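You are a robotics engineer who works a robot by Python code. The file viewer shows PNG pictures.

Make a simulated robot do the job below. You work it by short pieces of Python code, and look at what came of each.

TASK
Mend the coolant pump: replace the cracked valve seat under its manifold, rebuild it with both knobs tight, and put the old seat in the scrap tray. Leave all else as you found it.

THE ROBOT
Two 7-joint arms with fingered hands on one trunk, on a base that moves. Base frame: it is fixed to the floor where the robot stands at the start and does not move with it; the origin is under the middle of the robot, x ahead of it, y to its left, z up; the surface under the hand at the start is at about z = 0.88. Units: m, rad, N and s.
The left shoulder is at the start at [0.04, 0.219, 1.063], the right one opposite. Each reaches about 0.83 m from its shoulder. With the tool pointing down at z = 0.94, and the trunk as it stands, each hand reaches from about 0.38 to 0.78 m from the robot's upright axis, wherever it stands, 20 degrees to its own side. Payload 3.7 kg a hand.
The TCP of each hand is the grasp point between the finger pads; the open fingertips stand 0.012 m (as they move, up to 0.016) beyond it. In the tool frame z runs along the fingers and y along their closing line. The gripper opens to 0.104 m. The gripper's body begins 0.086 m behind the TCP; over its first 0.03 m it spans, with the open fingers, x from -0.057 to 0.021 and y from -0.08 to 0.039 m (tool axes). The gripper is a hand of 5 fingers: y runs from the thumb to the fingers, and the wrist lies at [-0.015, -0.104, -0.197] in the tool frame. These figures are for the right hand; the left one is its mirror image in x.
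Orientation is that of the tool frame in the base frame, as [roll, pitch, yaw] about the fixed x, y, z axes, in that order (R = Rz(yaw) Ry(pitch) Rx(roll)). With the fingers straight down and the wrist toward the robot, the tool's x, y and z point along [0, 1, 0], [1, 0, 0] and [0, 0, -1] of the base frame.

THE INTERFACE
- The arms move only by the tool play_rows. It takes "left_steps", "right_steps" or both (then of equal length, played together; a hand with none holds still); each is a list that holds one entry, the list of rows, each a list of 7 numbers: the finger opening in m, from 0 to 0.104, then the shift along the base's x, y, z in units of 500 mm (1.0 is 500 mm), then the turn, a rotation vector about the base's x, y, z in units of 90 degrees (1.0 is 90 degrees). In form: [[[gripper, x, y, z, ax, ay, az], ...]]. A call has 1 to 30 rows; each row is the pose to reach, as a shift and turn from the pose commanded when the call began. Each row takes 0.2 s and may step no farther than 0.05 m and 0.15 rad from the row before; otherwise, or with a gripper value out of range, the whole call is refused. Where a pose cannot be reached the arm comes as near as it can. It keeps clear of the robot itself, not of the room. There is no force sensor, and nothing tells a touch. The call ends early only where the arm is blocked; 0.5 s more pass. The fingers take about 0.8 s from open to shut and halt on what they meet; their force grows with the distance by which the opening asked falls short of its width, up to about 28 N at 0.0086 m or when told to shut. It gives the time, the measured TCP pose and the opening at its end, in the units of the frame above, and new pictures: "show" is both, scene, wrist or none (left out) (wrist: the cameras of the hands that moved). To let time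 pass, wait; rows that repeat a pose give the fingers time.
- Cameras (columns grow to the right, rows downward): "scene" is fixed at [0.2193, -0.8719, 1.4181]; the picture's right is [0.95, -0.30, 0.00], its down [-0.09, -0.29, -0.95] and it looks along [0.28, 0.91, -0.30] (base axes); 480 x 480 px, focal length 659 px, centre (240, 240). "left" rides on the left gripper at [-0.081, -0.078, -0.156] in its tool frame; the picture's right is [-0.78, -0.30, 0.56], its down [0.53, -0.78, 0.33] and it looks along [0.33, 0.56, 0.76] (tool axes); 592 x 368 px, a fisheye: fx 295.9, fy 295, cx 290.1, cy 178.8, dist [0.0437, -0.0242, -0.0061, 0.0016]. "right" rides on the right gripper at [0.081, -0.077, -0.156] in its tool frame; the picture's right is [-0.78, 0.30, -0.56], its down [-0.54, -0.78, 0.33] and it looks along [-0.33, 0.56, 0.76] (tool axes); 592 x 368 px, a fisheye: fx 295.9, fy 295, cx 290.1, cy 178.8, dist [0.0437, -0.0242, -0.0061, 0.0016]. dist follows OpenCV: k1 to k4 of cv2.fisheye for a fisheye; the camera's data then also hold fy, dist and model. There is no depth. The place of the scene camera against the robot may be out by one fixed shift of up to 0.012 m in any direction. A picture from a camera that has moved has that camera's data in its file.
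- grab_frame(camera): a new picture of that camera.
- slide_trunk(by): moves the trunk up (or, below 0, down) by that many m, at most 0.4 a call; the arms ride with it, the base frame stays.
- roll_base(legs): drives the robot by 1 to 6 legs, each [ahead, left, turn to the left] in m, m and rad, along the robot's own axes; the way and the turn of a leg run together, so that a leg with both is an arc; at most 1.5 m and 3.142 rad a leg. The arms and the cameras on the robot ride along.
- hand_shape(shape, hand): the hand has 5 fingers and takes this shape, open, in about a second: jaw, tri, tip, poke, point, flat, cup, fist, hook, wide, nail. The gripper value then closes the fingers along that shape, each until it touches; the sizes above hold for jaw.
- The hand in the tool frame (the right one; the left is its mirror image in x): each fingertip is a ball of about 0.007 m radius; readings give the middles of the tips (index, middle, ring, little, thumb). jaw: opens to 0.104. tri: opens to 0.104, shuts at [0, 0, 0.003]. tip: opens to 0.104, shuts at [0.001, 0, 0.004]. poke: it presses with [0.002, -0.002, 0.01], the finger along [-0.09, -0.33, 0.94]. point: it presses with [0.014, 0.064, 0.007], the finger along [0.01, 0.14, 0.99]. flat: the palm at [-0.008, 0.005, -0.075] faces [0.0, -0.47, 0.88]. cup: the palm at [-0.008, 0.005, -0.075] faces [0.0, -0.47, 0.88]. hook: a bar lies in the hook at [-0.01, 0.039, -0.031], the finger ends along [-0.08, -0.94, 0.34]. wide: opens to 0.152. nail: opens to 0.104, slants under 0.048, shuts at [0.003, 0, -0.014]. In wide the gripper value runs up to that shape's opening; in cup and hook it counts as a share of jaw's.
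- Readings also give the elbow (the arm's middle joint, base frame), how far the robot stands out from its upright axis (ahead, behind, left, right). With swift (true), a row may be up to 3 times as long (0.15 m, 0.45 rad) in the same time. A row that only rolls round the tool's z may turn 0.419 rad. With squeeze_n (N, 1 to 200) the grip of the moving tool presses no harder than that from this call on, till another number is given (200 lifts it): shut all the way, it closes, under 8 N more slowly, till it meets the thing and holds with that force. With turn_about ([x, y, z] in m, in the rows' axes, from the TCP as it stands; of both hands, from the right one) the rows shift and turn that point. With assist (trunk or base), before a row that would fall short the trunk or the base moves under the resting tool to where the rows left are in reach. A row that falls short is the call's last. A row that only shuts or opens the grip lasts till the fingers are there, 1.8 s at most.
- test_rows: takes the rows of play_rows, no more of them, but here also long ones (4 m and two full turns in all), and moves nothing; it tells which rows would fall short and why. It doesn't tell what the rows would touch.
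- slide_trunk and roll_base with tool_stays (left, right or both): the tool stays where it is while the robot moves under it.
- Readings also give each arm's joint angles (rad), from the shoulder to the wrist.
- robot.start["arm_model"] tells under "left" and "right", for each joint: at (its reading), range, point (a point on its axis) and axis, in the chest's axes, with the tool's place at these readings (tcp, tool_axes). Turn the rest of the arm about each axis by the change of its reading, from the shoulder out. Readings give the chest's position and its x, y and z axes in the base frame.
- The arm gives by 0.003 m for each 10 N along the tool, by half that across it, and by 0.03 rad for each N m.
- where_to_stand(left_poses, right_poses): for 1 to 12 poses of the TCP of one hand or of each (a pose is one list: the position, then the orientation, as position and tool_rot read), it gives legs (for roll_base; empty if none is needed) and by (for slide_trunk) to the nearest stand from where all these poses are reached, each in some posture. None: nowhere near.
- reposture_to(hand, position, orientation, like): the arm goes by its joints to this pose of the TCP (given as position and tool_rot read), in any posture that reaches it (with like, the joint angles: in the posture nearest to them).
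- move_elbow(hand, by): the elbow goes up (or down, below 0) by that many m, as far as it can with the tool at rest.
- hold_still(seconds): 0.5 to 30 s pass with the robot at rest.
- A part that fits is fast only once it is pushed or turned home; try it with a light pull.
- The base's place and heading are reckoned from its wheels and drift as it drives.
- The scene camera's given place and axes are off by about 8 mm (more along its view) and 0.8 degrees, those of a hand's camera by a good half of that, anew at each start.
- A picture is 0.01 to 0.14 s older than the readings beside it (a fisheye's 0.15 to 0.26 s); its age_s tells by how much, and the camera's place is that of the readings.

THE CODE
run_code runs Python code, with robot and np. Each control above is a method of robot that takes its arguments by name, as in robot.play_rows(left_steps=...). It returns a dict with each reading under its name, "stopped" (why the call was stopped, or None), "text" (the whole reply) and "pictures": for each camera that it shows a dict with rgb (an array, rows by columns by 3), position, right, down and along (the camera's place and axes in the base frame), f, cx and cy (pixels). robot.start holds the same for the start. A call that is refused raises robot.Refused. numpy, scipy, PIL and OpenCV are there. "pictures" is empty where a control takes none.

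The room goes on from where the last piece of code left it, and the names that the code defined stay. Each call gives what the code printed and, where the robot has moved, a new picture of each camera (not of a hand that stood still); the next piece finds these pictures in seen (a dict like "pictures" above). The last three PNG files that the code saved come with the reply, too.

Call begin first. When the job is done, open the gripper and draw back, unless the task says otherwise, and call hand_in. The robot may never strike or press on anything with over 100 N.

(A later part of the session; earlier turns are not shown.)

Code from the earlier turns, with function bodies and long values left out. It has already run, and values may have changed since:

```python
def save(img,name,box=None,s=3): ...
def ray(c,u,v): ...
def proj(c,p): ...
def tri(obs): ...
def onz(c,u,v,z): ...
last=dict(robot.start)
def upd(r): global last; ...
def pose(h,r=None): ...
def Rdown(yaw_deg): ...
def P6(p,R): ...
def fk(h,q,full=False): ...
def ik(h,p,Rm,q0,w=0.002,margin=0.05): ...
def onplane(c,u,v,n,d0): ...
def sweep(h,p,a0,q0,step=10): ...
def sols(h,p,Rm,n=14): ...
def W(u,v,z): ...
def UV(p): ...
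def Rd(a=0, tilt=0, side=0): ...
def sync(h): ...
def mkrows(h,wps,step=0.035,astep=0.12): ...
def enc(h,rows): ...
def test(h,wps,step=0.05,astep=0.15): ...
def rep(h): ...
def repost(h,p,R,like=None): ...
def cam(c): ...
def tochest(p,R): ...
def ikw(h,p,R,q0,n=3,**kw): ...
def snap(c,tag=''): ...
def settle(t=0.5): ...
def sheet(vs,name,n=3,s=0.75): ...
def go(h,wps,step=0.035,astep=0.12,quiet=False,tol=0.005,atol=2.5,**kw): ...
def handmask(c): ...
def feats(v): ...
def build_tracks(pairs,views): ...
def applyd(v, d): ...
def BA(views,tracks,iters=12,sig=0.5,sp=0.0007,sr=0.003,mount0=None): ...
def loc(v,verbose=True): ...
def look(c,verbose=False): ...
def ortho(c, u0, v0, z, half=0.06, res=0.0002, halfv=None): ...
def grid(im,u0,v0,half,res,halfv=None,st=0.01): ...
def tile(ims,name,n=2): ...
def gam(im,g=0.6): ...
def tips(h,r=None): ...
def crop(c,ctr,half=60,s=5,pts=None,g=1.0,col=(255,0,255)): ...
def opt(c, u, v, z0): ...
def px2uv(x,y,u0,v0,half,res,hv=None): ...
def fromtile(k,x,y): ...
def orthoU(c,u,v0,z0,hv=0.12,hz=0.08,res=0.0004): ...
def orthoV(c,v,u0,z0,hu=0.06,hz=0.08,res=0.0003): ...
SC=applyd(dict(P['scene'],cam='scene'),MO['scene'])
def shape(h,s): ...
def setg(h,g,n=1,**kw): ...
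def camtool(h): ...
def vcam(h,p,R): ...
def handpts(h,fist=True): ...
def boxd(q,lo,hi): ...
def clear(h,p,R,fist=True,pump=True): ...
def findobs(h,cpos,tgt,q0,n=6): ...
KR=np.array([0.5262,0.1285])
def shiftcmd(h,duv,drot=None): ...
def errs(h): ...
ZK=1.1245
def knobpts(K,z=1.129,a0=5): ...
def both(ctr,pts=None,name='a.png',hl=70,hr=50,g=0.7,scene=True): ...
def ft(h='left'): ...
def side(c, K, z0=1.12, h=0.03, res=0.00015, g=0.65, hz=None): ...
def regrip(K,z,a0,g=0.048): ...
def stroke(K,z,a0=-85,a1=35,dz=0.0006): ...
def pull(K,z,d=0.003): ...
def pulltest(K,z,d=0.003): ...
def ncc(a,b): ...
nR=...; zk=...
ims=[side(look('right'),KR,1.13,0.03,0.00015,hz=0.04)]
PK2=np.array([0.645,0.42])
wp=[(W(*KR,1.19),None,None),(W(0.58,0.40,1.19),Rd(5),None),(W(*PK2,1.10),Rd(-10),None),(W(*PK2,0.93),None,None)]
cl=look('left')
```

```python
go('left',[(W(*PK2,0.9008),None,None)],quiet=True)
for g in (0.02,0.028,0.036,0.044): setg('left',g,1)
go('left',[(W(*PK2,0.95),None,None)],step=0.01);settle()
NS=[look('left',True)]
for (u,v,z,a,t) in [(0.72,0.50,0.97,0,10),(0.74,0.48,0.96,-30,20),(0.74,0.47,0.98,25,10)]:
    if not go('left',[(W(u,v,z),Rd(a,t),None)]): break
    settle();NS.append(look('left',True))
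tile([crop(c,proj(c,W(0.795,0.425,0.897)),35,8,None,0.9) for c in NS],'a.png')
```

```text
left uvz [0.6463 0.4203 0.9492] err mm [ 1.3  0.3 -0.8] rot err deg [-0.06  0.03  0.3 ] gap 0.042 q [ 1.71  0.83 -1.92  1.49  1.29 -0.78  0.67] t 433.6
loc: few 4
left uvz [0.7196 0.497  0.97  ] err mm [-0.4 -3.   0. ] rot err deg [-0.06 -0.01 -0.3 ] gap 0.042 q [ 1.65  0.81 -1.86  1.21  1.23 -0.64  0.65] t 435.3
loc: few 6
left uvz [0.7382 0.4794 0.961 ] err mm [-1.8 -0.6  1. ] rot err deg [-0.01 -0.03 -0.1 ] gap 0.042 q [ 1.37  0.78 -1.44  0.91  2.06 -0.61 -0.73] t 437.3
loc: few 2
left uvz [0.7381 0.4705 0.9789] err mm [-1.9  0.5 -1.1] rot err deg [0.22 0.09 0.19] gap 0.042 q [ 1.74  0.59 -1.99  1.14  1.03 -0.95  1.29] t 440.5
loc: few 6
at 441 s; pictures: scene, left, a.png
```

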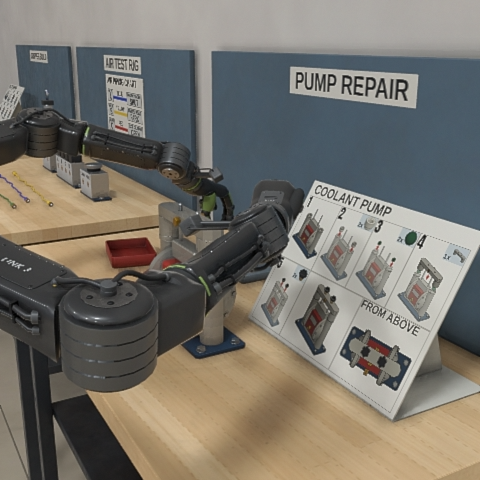

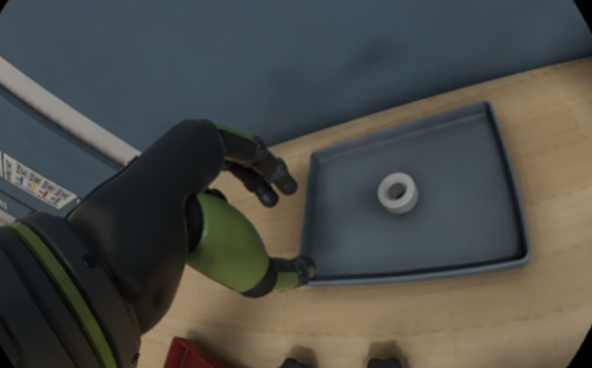

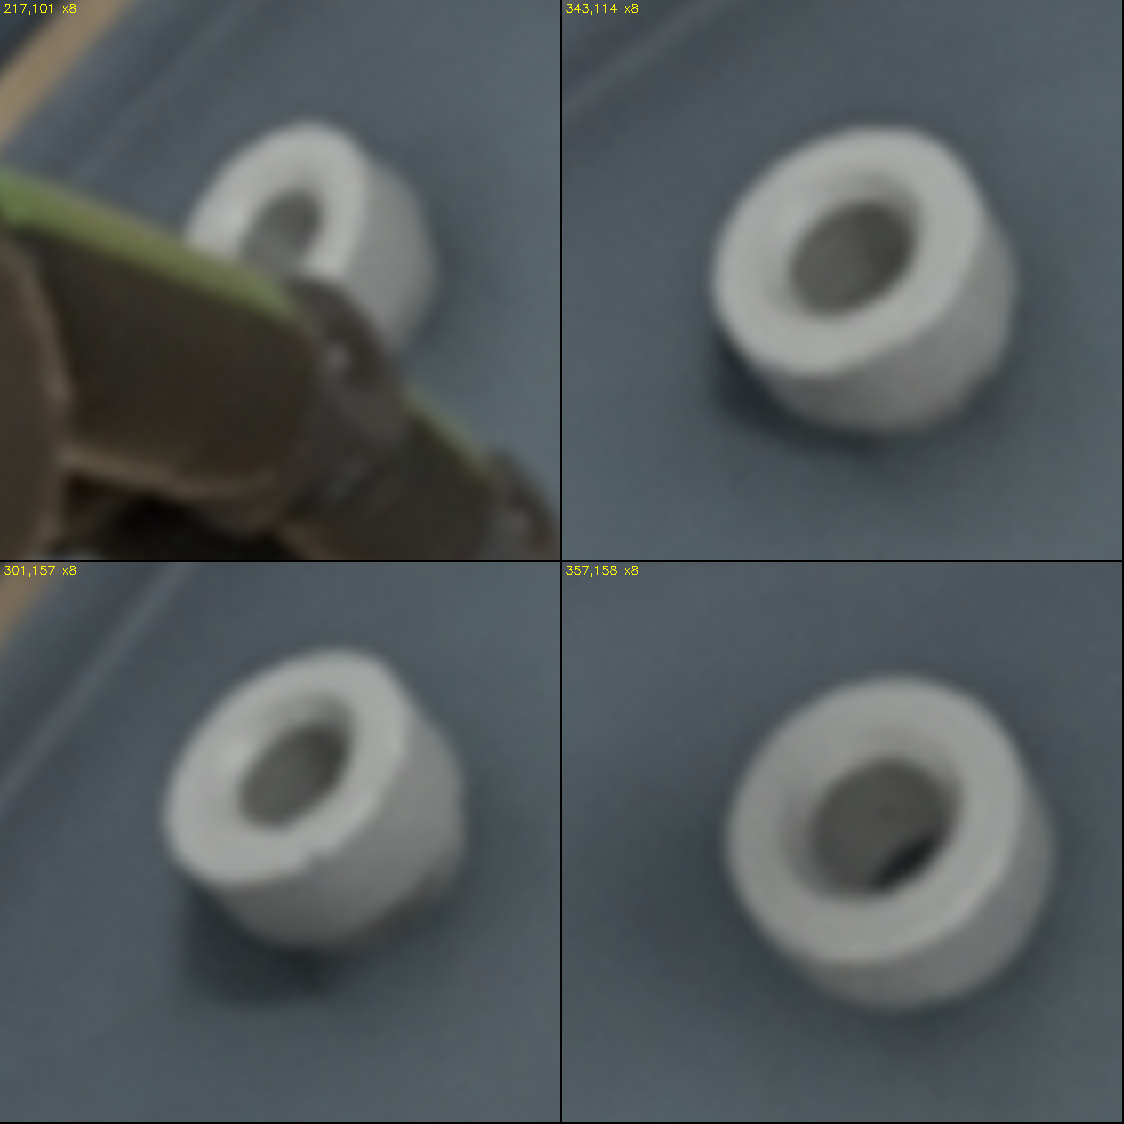

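```python
def cp(x0,y0,s,x,y): return x0+(x-(s-1)/2)/s, y0+(y-(s-1)/2)/s
p,e=tri([(NS[1],*cp(343,114,8,848-562,250)),(NS[2],*cp(301,157,8,286,767-562)),(NS[3],*cp(357,158,8,873-562,819-562))]);print(UV(p),e)
SN=UV(p)
def circ(c,r,z,n=24): return np.array([W(c[0]+r*np.cos(t),c[1]+r*np.sin(t),z) for t in np.arange(n)*2*np.pi/n])
tile([side(NS[2],SN[:2],0.9,0.025,0.0001),side(SC,SN[:2],0.9,0.025,0.0001),grid(ortho(NS[3],*SN,0.025,0.0001),*SN[:2],0.025,0.0001)],'a.png',3)
go('left',[(W(0.66,0.47,1.10),Rd(0),None),(W(0.56,0.42,1.2),Rd(0),None)])
shape('left','jaw')
for g in (0.07,0.055,0.04):
    setg('left',g,2);print(g,last['left_finger_gap'],(np.array(last['left_fingertips'])*1000).round(0).tolist())
setg('left',0.08,2)
go('left',[(W(0.526,0.20,1.19),Rd(0),None)]);settle()
cl=look('left',True);cr=look('right',True)
tile([grid(gam(ortho(cl,0.526,0.165,1.104,0.04,0.00025,0.125),0.8),0.526,0.165,0.04,0.00025,0.125)],'b.png',1)
```

```text
[0.7928 0.42   0.9057] [0.002, 0.0012, 0.0009]
left uvz [0.5609 0.4178 1.2009] err mm [ 0.9 -2.2  0.9] rot err deg [ 0.15 -0.18  0.04] gap 0.042 q [ 2.24  0.89 -1.78  1.66  1.56 -1.38  0.78] t 443.5
0.07 0.0707 [[-6.0, 42.0, 4.0], [12.0, 42.0, 4.0], [27.0, 43.0, 0.0], [44.0, 44.0, -13.0], [0.0, -43.0, 4.0]]
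0.055 0.055 [[-6.0, 33.0, 4.0], [11.0, 34.0, 4.0], [27.0, 36.0, -0.0], [43.0, 37.0, -12.0], [0.0, -35.0, 3.0]]
0.04 0.0399 [[-6.0, 27.0, 4.0], [11.0, 28.0, 4.0], [27.0, 28.0, 0.0], [43.0, 30.0, -12.0], [0.0, -27.0, 3.0]]
left uvz [0.5253 0.2018 1.1861] err mm [-0.7  1.8 -3.9] rot err deg [ 0.14 -0.12  0.04] gap 0.0778 q [ 2.24  0.39 -1.74  1.68  1.57 -1.41  1.29] t 451.2
loc left 187 med 0.25 [ 1.   0.2 -0.1 -3.1  0.5  0.1]
loc right 101 med 0.46 [-0.3 -0.6 -0.1  0.4  0.4  4.2]
at 452 s; pictures: scene, left, a.png, b.png
```

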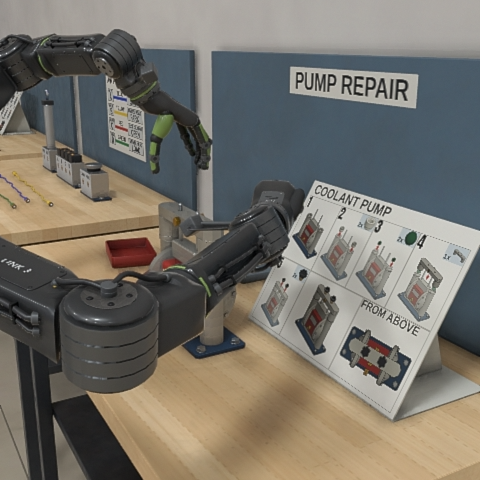

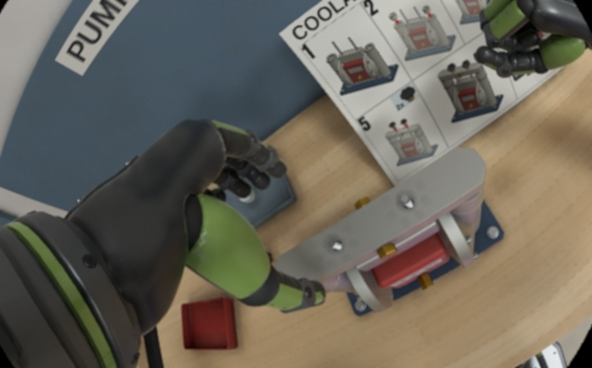

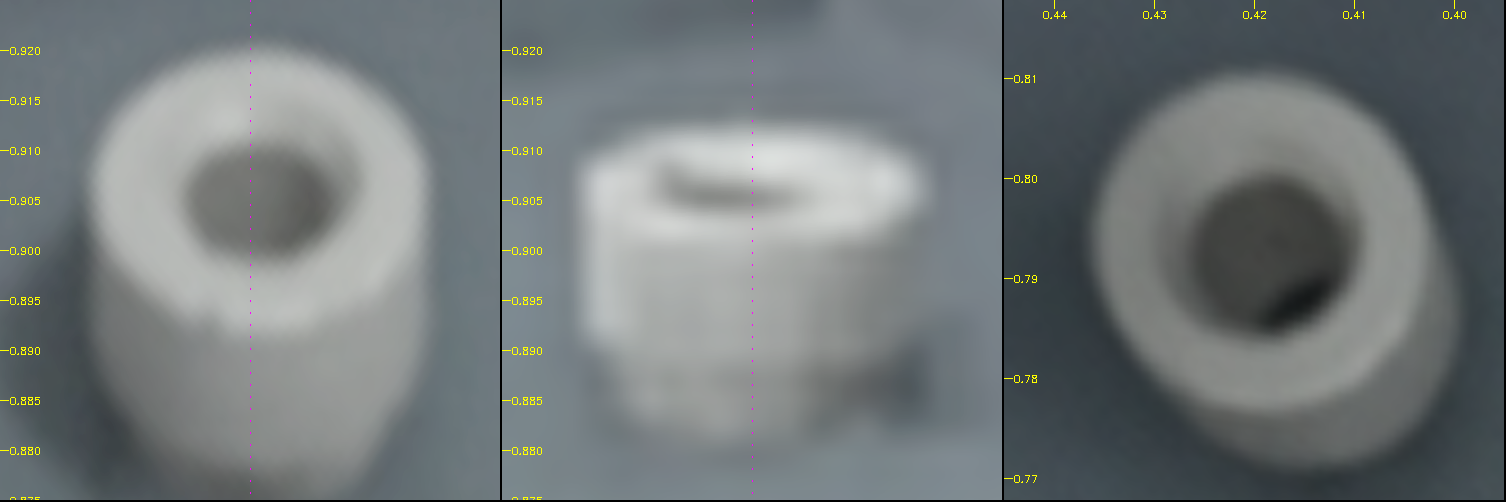

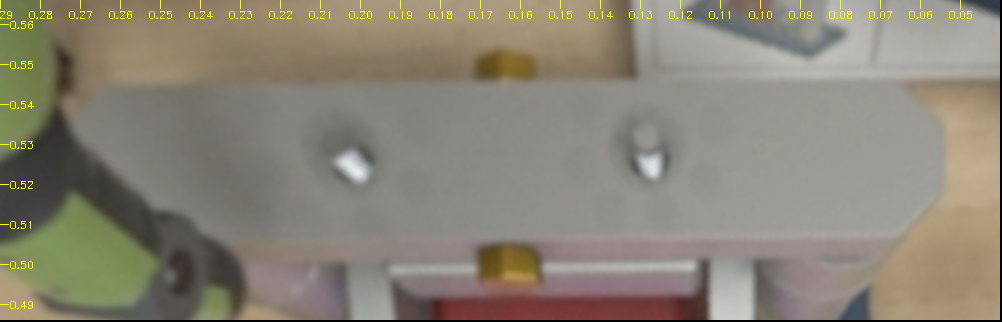

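```python
shape('left','tri');setg('left',0.08,2)
MC=np.array([0.526,0.1645]);ZM=1.0965
go('left',[(W(*MC,1.15),Rd(0),None)]);go('left',[(W(*MC,ZM),None,None)],step=0.01);settle()
cl0,cr0=both(W(*MC,1.094),None,'a.png',hl=90,hr=70)
print(setg('left',0.0,3,squeeze_n=8),ft());rep('left')
cl,cr=both(W(*MC,1.094),None,'b.png',hl=90,hr=70)
```

```text
left uvz [0.5256 0.1675 1.1491] err mm [-0.4  3.  -0.9] rot err deg [ 0.14 -0.12  0.04] gap 0.0796 q [ 2.18  0.31 -1.77  1.7   1.5  -1.37  1.4 ] t 455.8
left uvz [0.527  0.1663 1.0975] err mm [1.  1.8 1. ] rot err deg [ 0.14 -0.12  0.04] gap 0.0796 q [ 2.11  0.3  -1.83  1.76  1.41 -1.31  1.5 ] t 457.3
0.0526 [[-8.4, 32.4, 4.6], [9.0, 32.6, 4.2], [0.1, -35.0, 2.9]]
left uvz [0.5269 0.1664 1.0979] err mm [0.9 1.9 1.4] rot err deg [ 0.14 -0.12  0.04] gap 0.0526 q [ 2.11  0.3  -1.83  1.77  1.4  -1.31  1.5 ] t 460.1
at 460 s; pictures: scene, left, a.png, b.png
```

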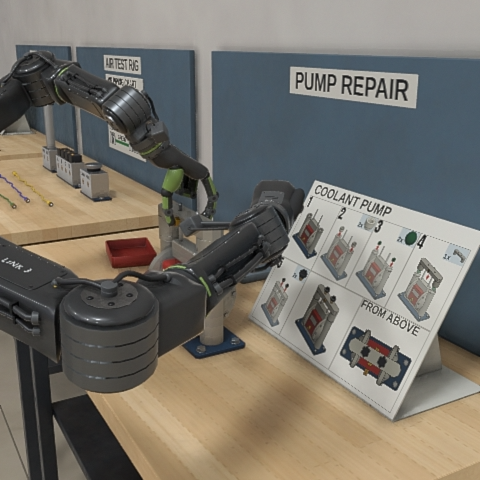

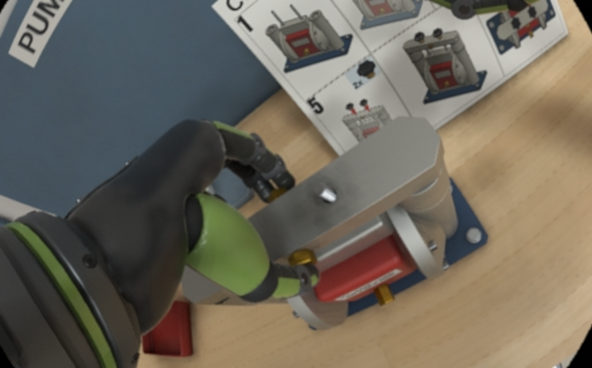

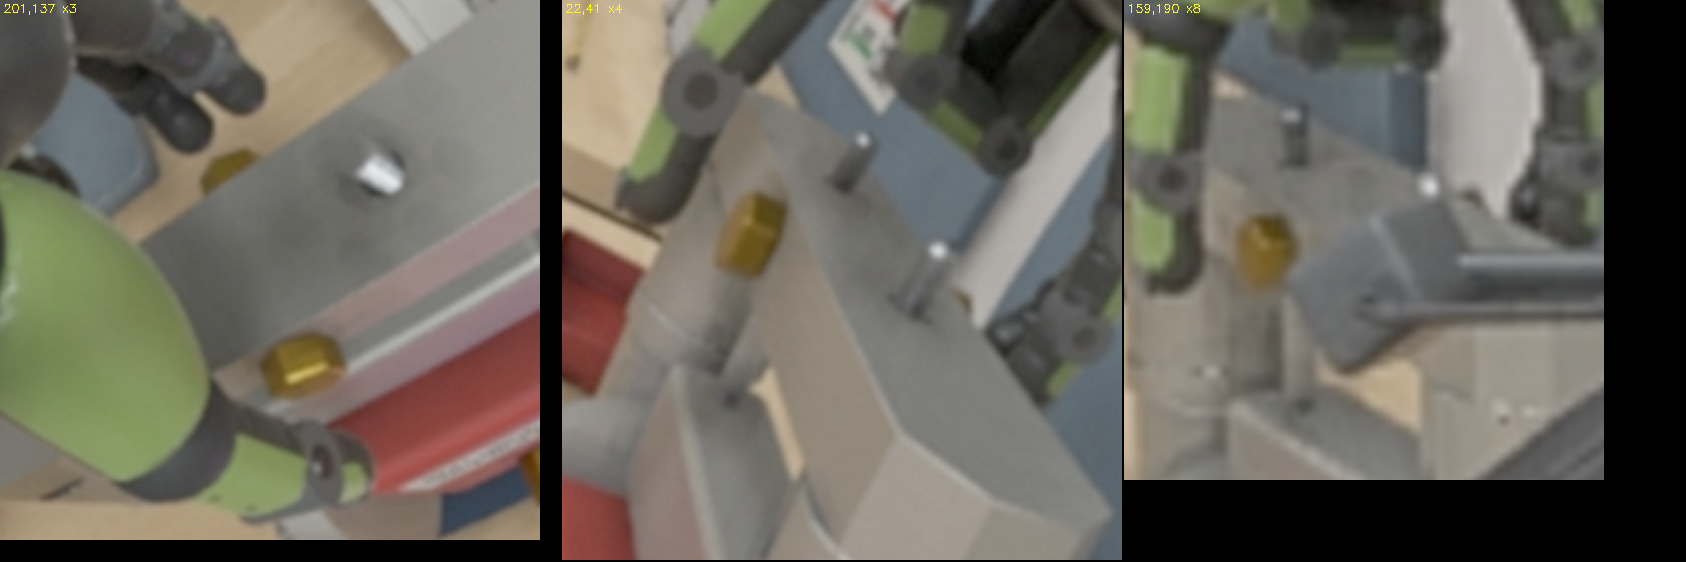

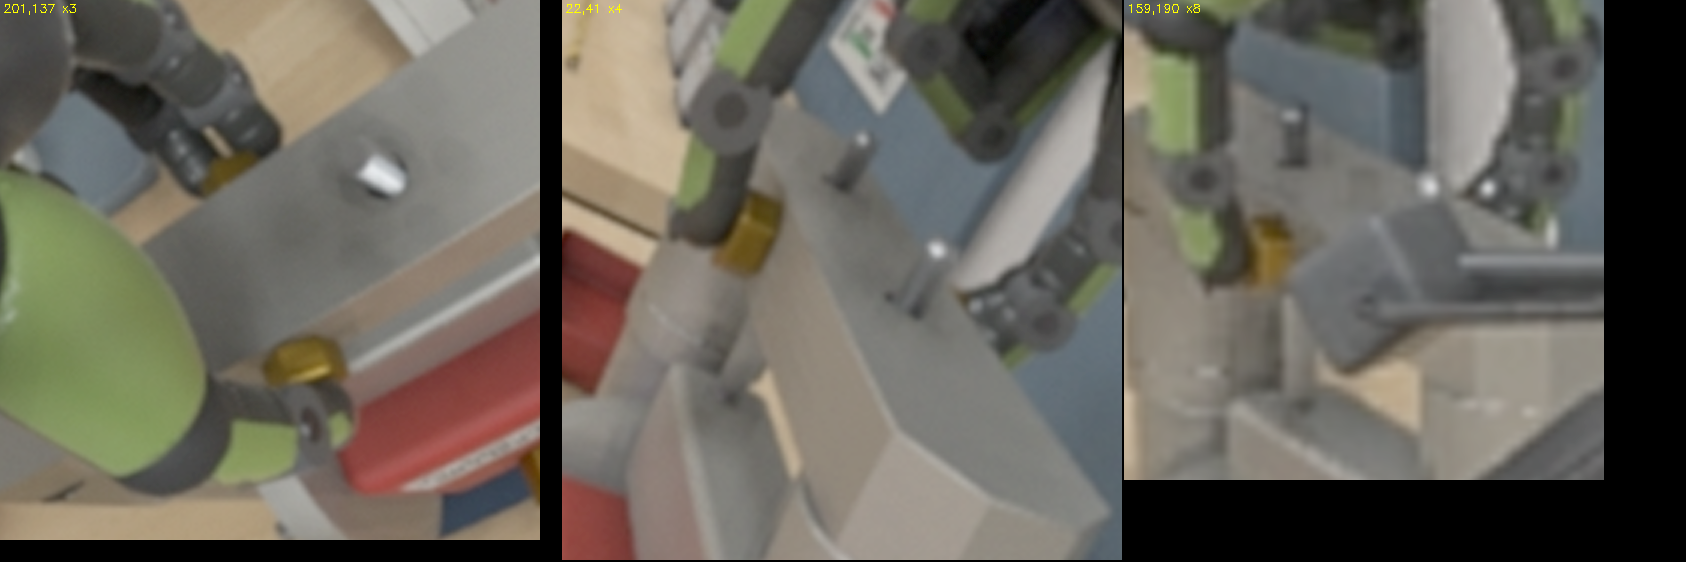

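```python
setg('left',0.068,2,squeeze_n=200)
MC=np.array([0.526,0.1638]);ZM=1.0945
go('left',[(W(*MC,ZM),None,None)]*2)
print(setg('left',0.0,3),ft());rep('left')
M0=(look('left'),look('right'))
go('left',[(W(*MC,ZM+0.008),None,None)],step=0.002);settle();print(ft())
def manpts(c,z):
    o=[(-0.02,-0.099),(-0.008,-0.111),(0.008,-0.111),(0.02,-0.099),(0.02,0.099),(0.008,0.111),(-0.008,0.111),(-0.02,0.099)]
    pts=[]
    for a,b in zip(o,o[1:]+o[:1]):
        n=max(2,int(np.hypot(a[0]-b[0],a[1]-b[1])/0.008))
        pts+=[W(c[0]+a[0]+(b[0]-a[0])*t/n,c[1]+a[1]+(b[1]-a[1])*t/n,z) for t in range(n)]
    return np.array(pts)
cl,cr=both(W(0.526,0.14,1.094),manpts((0.526,0.165),1.112),'a.png',hl=150,hr=100)
```

```text
left uvz [0.5264 0.1655 1.0961] err mm [0.4 1.7 1.6] rot err deg [ 0.14 -0.12  0.04] gap 0.0695 q [ 2.11  0.3  -1.83  1.77  1.4  -1.31  1.51] t 462.2
0.0436 [[-10.4, 27.0, 3.8], [9.9, 34.3, 3.7], [1.1, -32.6, 3.4]]
left uvz [0.5255 0.1627 1.0953] err mm [-0.5 -1.1  0.8] rot err deg [ 0.13 -0.07 -0.53] gap 0.0436 q [ 2.11  0.3  -1.83  1.77  1.4  -1.31  1.5 ] t 463.9
left uvz [0.5254 0.1639 1.0991] err mm [-0.6  0.1 -3.4] rot err deg [ 0.2   0.19 -0.42] gap 0.0426 q [ 2.11  0.3  -1.82  1.77  1.41 -1.31  1.49] t 465.1
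[[-10.4, 27.0, 3.8], [10.3, 35.1, 3.6], [1.1, -32.6, 3.4]]
at 466 s; pictures: scene, left, a.png
```

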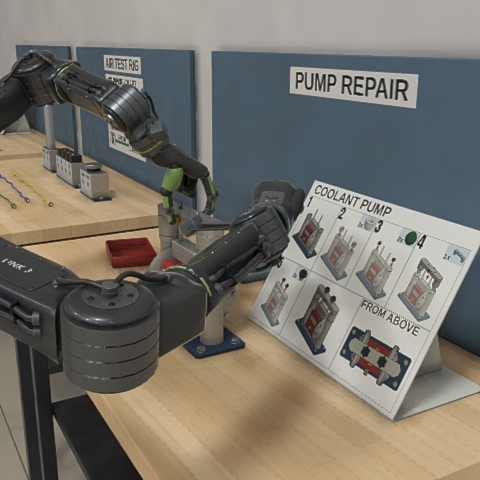

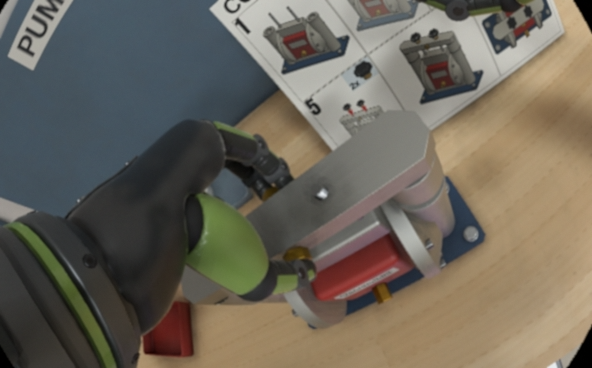

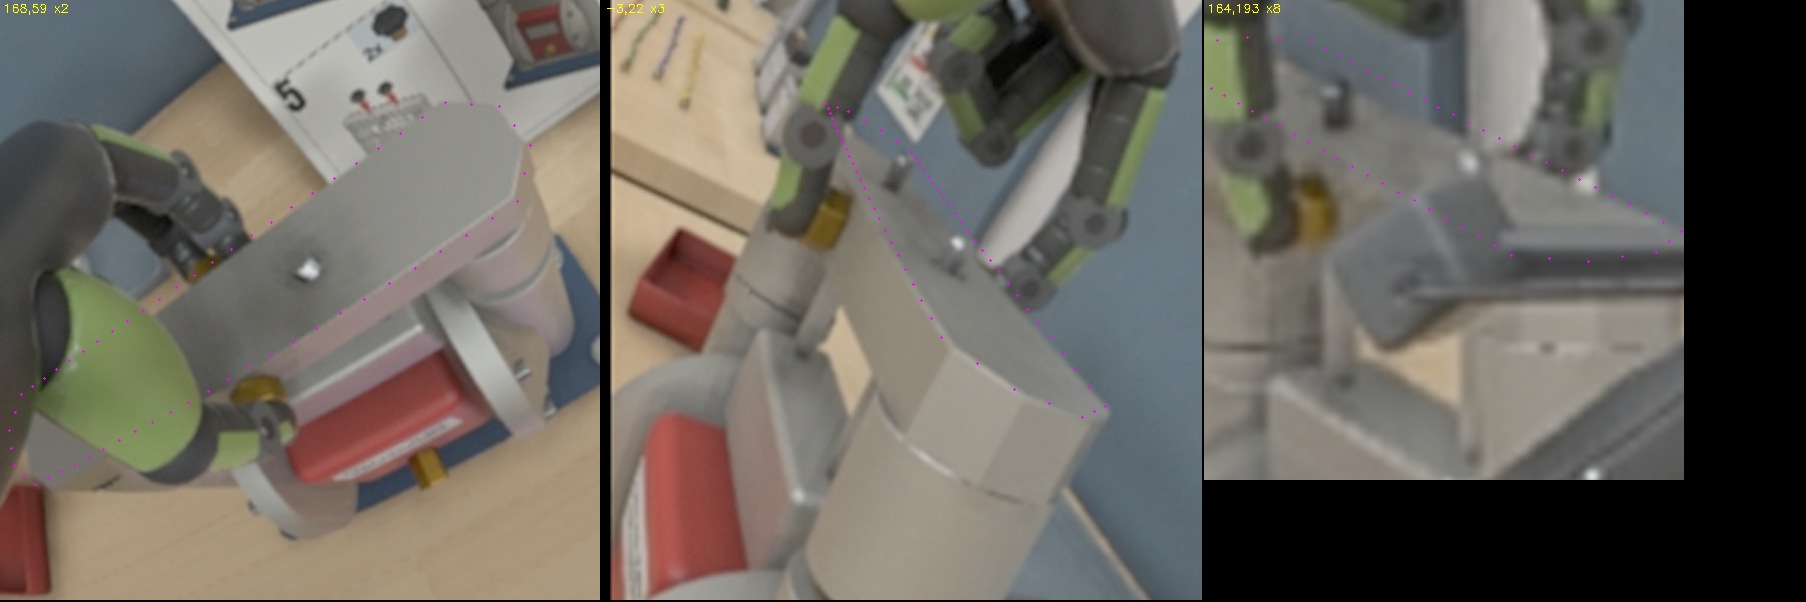

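```python
go('left',[(W(*MC,ZM),None,None)],step=0.002);settle()
for g in (0.045,0.06,0.08): setg('left',g,1)
go('left',[(W(*MC,1.16),None,None)],step=0.015)
shape('left','jaw');setg('left',0.08,2)
for s in (8,-8):
    R=Rd(-9,0,s);print(s,[UV(R.apply(t)).round(4).tolist() for t in [(-0.006,0.028,0.004),(0.011,0.035,0.004),(0.027,0.024,0),(0.043,0.02,-0.012),(0,-0.035,0.003)]])
cl,cr=both(W(0.526,0.14,1.094),manpts((0.526,0.165),1.104),'a.png',hl=150,hr=100)
```

```text
left uvz [0.5252 0.1627 1.095 ] err mm [-0.8 -1.1  0.5] rot err deg [ 0.2  -0.11 -0.36] gap 0.0419 q [ 2.1   0.3  -1.83  1.77  1.4  -1.31  1.5 ] t 466.7
left uvz [0.5257 0.1638 1.1578] err mm [-0.3  0.  -2.2] rot err deg [ 0.25 -0.1   0.04] gap 0.0812 q [ 2.19  0.3  -1.75  1.67  1.52 -1.39  1.38] t 471.4
8 [[0.0268, -0.0097, -0.0048], [0.0364, 0.0058, -0.0024], [0.0279, 0.0227, 0.0038], [0.0262, 0.0373, 0.0179], [-0.0345, 0.0059, -0.003]]
-8 [[0.0266, -0.0108, -0.0031], [0.0362, 0.0047, -0.0055], [0.0279, 0.0227, -0.0038], [0.0267, 0.0406, 0.0059], [-0.0346, 0.0051, -0.003]]
at 474 s; pictures: scene, left, a.png
```

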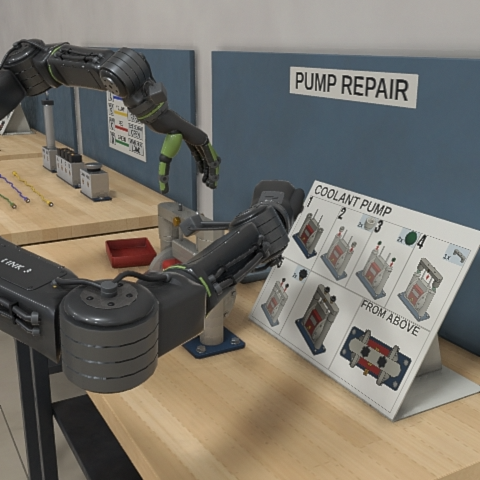

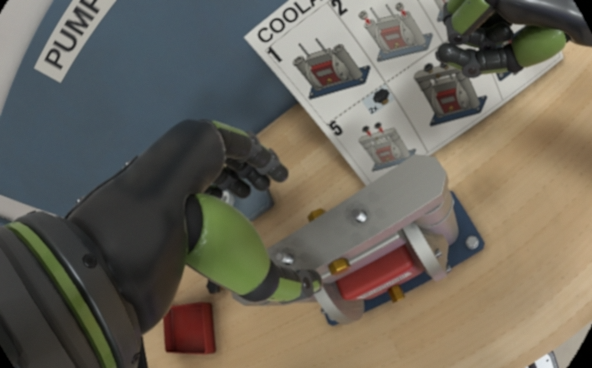

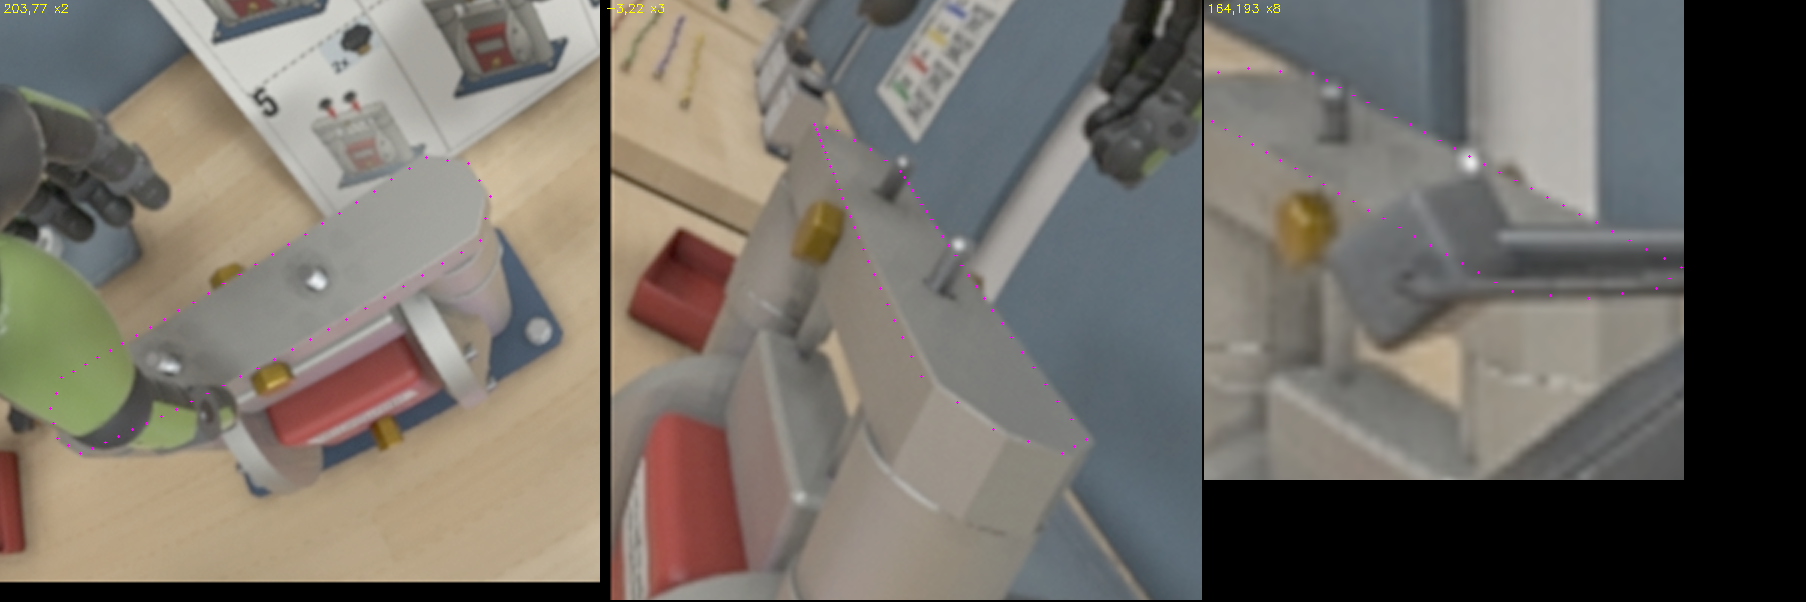

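```python
RM=Rd(-9,0,-8);GM=np.array([0.5255,0.1595,1.096])
go('left',[(W(GM[0],GM[1],1.14),RM,None)]);go('left',[(W(*GM),None,None)],step=0.01);settle()
def tipsuv(h='left'): return [UV(t).round(4).tolist() for t in tips(h)]
print(setg('left',0.0,3,squeeze_n=8),tipsuv());rep('left')
print(setg('left',0.0,3,squeeze_n=200),tipsuv());rep('left')
cl,cr=both(W(*MC,1.094),None,'b.png',hl=90,hr=70)
```

```text
left uvz [0.527  0.1607 1.1382] err mm [ 1.5  1.2 -1.8] rot err deg [ 0.22 -0.25  0.08] gap 0.0818 q [ 2.11  0.42 -1.73  1.76  1.48 -1.2   1.31] t 474.5
left uvz [0.5253 0.1589 1.0955] err mm [-0.2 -0.6 -0.5] rot err deg [ 0.04 -0.09  0.23] gap 0.0818 q [ 2.04  0.42 -1.77  1.83  1.38 -1.15  1.4 ] t 475.9
0.0486 [[0.5518, 0.1489, 1.0931], [0.5612, 0.1651, 1.0906], [0.5535, 0.1833, 1.0919], [0.5602, 0.199, 1.1027], [0.492, 0.1642, 1.0926]]
left uvz [0.5252 0.1596 1.0959] err mm [-0.3  0.1 -0.1] rot err deg [ 0.33 -0.19  0.3 ] gap 0.0486 q [ 2.04  0.42 -1.77  1.83  1.38 -1.16  1.4 ] t 478.9
0.0423 [[0.5516, 0.149, 1.0932], [0.561, 0.1652, 1.0907], [0.5515, 0.1839, 1.092], [0.558, 0.1996, 1.1021], [0.4945, 0.1635, 1.0926]]
left uvz [0.525  0.1597 1.096 ] err mm [-0.5  0.2  0. ] rot err deg [ 0.33 -0.19  0.3 ] gap 0.0423 q [ 2.04  0.42 -1.77  1.83  1.38 -1.15  1.4 ] t 479.8
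at 480 s; pictures: scene, left, b.png
```

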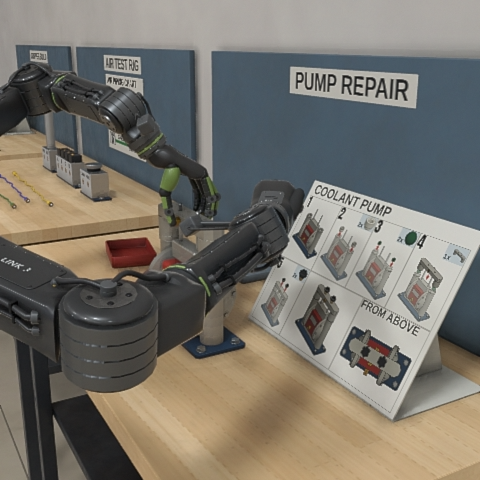

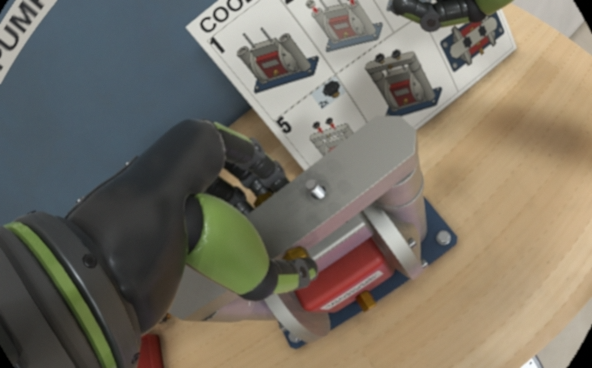

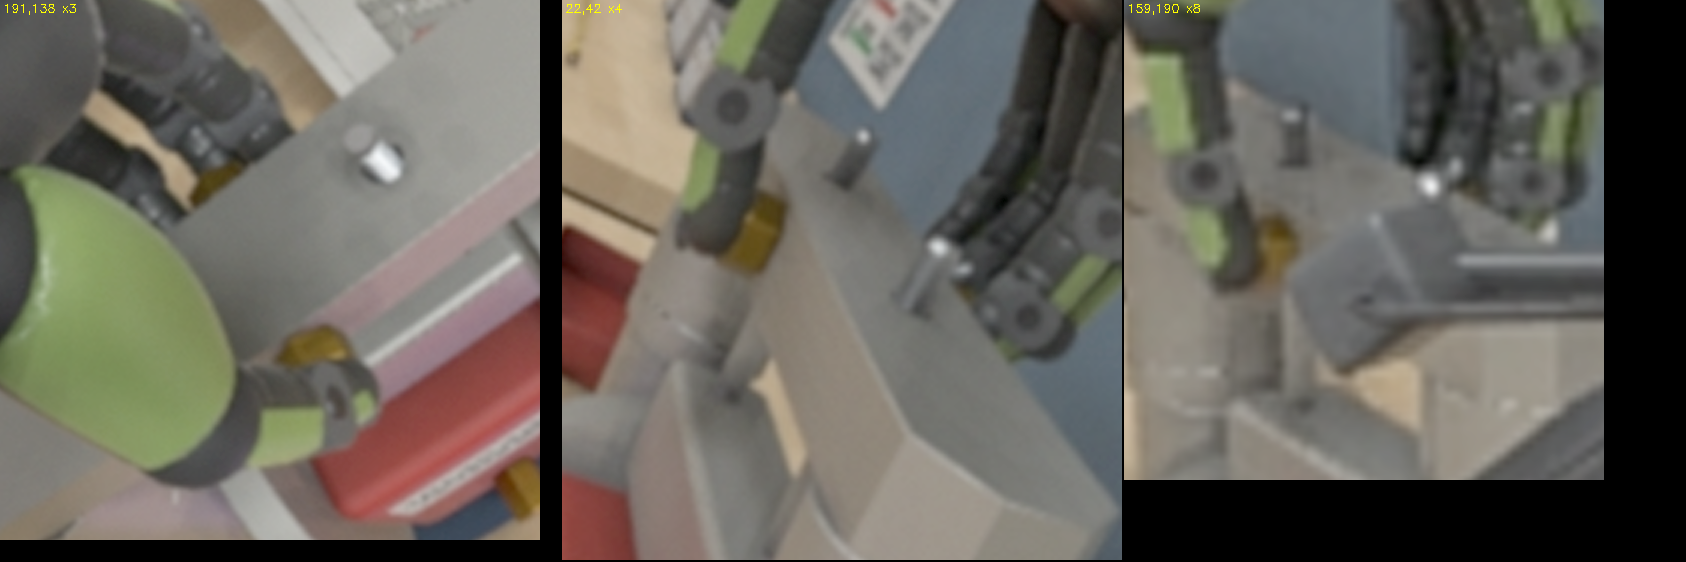

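```python
M0=(look('left'),look('right'))
def up(d,step=0.003): return go('left',[(W(GM[0],GM[1],GM[2]+d),None,None)],step=step,tol=0.007)
up(0.010);settle();print(tipsuv())
cl,cr=both(W(0.526,0.14,1.094),manpts((0.526,0.165),1.112),'a.png',hl=150,hr=100)
```

```text
left uvz [0.5254 0.1596 1.1056] err mm [-0.1  0.1 -0.4] rot err deg [ 0.33 -0.08  0.29] gap 0.0416 q [ 2.06  0.42 -1.77  1.81  1.41 -1.16  1.38] t 481.2
[[0.5515, 0.1486, 1.1026], [0.5609, 0.1631, 1.1004], [0.5515, 0.1836, 1.1012], [0.5568, 0.1995, 1.1115], [0.4946, 0.1638, 1.1016]]
at 482 s; pictures: scene, left, a.png
```

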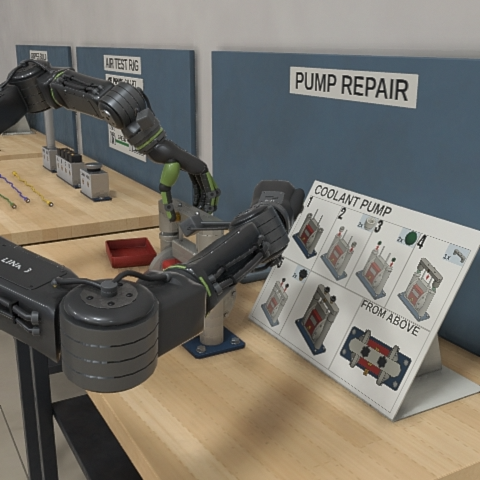

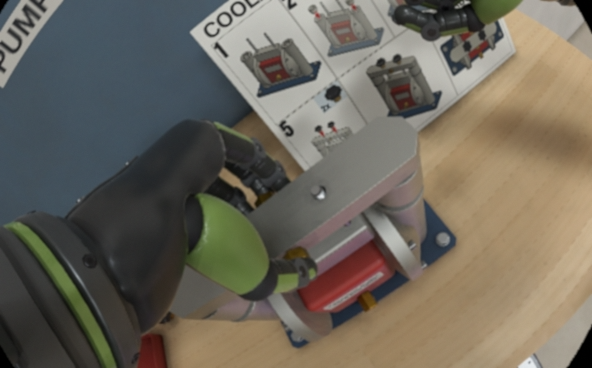

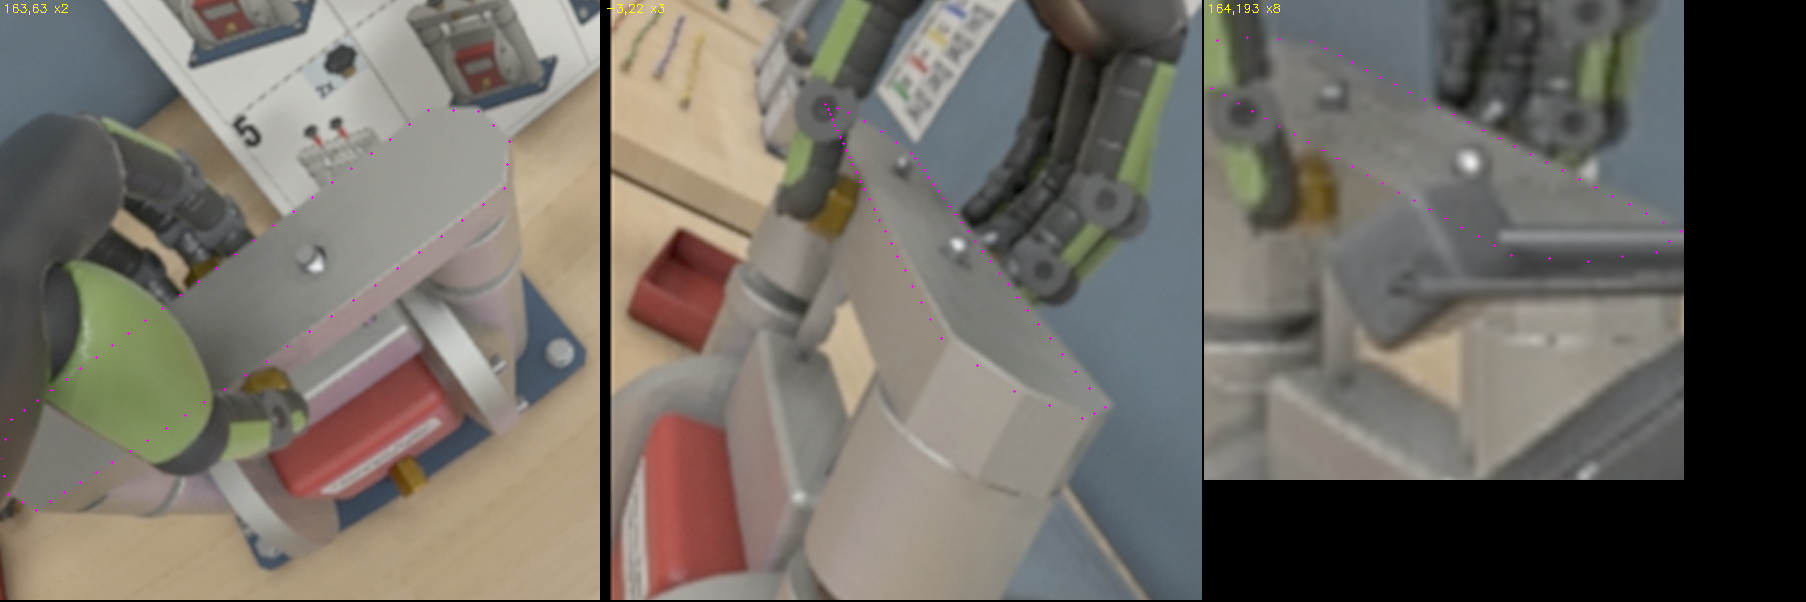

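```python
MREF={}
for d in (0.022,0.032,0.042,0.06):
    if not up(d): break
    settle();MREF[d]=(look('left'),look('right'),look('scene'))
tile([crop(MREF[d][1],(110,130),110,2,manpts((0.526,0.165),1.103+d),0.7) for d in MREF],'a.png',4)
print(tipsuv())
```

```text
left uvz [0.5235 0.1596 1.1163] err mm [-2.   0.1 -1.7] rot err deg [ 0.04 -0.2   0.19] gap 0.0416 q [ 2.08  0.42 -1.76  1.8   1.43 -1.17  1.36] t 482.6
left uvz [0.5257 0.1588 1.127 ] err mm [ 0.2 -0.7 -1. ] rot err deg [0.21 0.04 0.16] gap 0.0413 q [ 2.09  0.42 -1.74  1.78  1.46 -1.19  1.34] t 484.2
left uvz [0.5246 0.1605 1.1372] err mm [-0.9  1.  -0.8] rot err deg [ 0.16 -0.2   0.13] gap 0.0412 q [ 2.1   0.42 -1.73  1.77  1.48 -1.2   1.32] t 486.0
left uvz [0.5247 0.1605 1.1549] err mm [-0.8  1.  -1.1] rot err deg [ 0.15 -0.08  0.12] gap 0.0412 q [ 2.13  0.41 -1.71  1.74  1.52 -1.22  1.28] t 488.1
[[0.5515, 0.1495, 1.1524], [0.5609, 0.164, 1.1502], [0.5531, 0.1823, 1.1514], [0.5568, 0.2004, 1.1613], [0.495, 0.1643, 1.1511]]
at 489 s; pictures: scene, left, a.png
```

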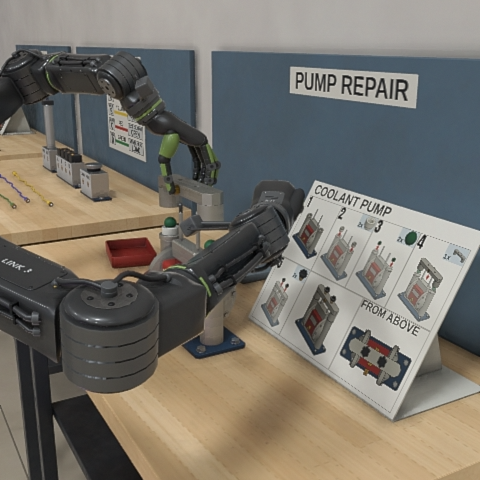

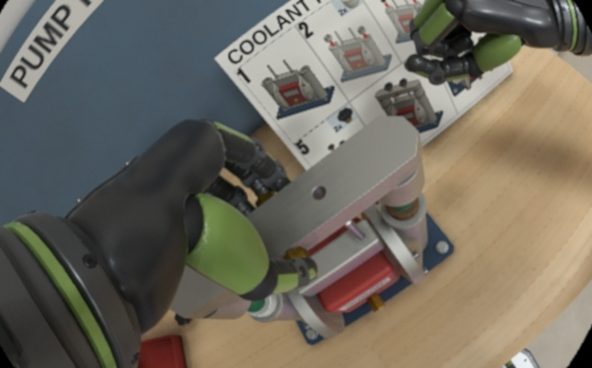

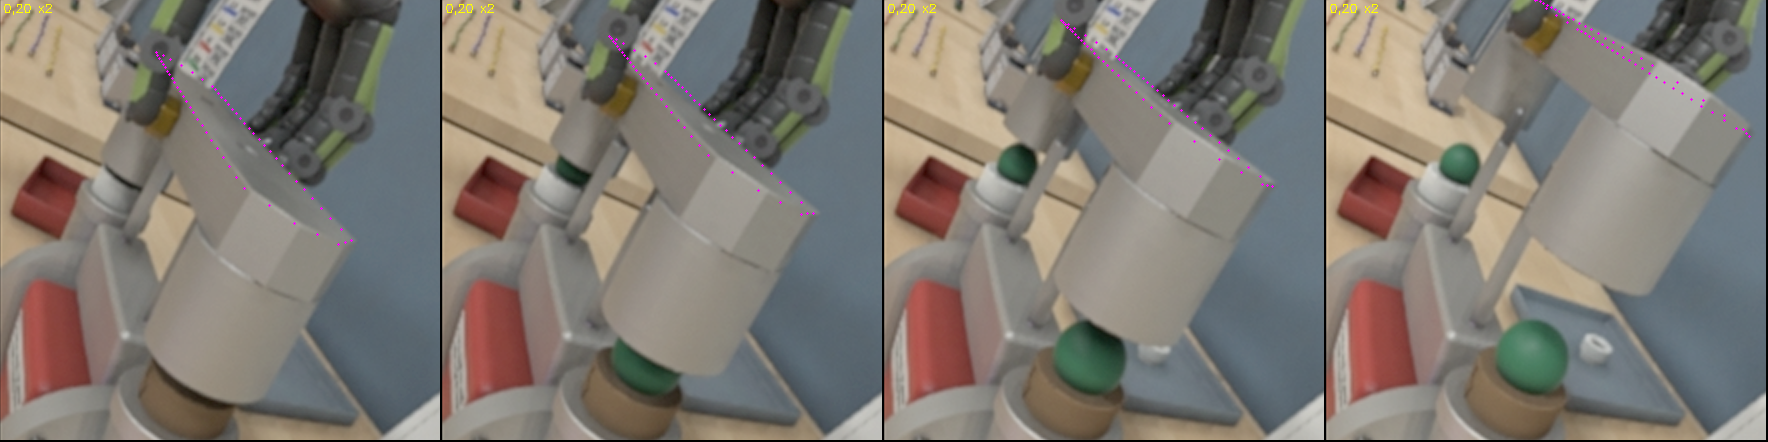

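```python
PM=np.array([0.447,0.427])   # TCP place
up(0.105,0.015)
wp=[(W(*PM,GM[2]+0.105),None,None),(W(*PM,0.96),None,None)]
print(test('left',wp+[(W(*PM,0.93),None,None)]))
```

```text
left uvz [0.5246 0.1609 1.2008] err mm [-0.9  1.4 -0.2] rot err deg [ 0.16 -0.2   0.13] gap 0.0412 q [ 2.18  0.4  -1.65  1.64  1.6  -1.29  1.2 ] t 489.6
every row is in reach
left fingertips at the last pose, as now bent (base frame): [[0.383, 0.5, 0.926], [0.389, 0.516, 0.924], [0.377, 0.533, 0.926], [0.378, 0.551, 0.935], [0.324, 0.503, 0.926]]
at 490 s; pictures: scene, left
```

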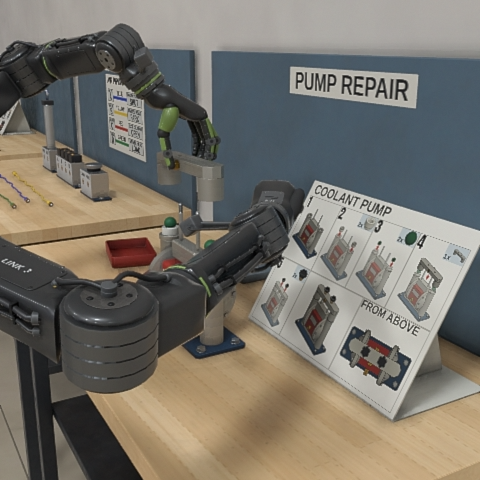

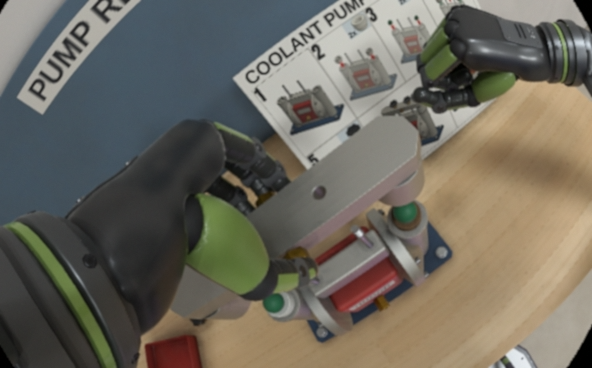

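```python
if go('left',wp,step=0.025):
    go('left',[(W(*PM,0.942),None,None)],step=0.005)
    for z in (0.938,0.936,0.934):
        go('left',[(W(*PM,z),None,None)]*2)
print(tipsuv())
cs=look('scene');cl=look('left')
tile([crop(cl,(340,200),150,2,None,0.8),crop(cs,proj(cs,W(*PM,0.9)),50,6,None,0.8)],'a.png')
```

```text
left uvz [0.4495 0.426  0.9609] err mm [ 2.5 -1.   0.9] rot err deg [ 0.1  -0.2   0.13] gap 0.041 q [ 1.76  1.39 -1.88  2.27  1.1  -0.91  0.94] t 495.1
left uvz [0.448  0.4269 0.9408] err mm [ 1.  -0.1 -1.2] rot err deg [ 0.1  -0.09  0.17] gap 0.0411 q [ 1.71  1.38 -1.92  2.26  1.01 -0.86  0.98] t 496.3
left uvz [0.4462 0.4279 0.9377] err mm [-0.8  0.9 -0.3] rot err deg [ 0.1  -0.2   0.13] gap 0.0411 q [ 1.7   1.39 -1.93  2.26  1.   -0.85  0.98] t 497.0
left uvz [0.4458 0.4274 0.9344] err mm [-1.2  0.4 -1.6] rot err deg [ 0.1  -0.2   0.13] gap 0.0409 q [ 1.7   1.39 -1.93  2.26  0.99 -0.84  0.99] t 497.4
left uvz [0.4456 0.4275 0.9329] err mm [-1.4  0.5 -1.1] rot err deg [ 0.1  -0.2   0.13] gap 0.0407 q [ 1.69  1.38 -1.93  2.26  0.98 -0.84  1.  ] t 497.9
[[0.4709, 0.4175, 0.93], [0.4812, 0.4324, 0.9278], [0.472, 0.4508, 0.9295], [0.4775, 0.4676, 0.939], [0.4146, 0.4305, 0.9292]]
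at 498 s; pictures: scene, left, a.png
```

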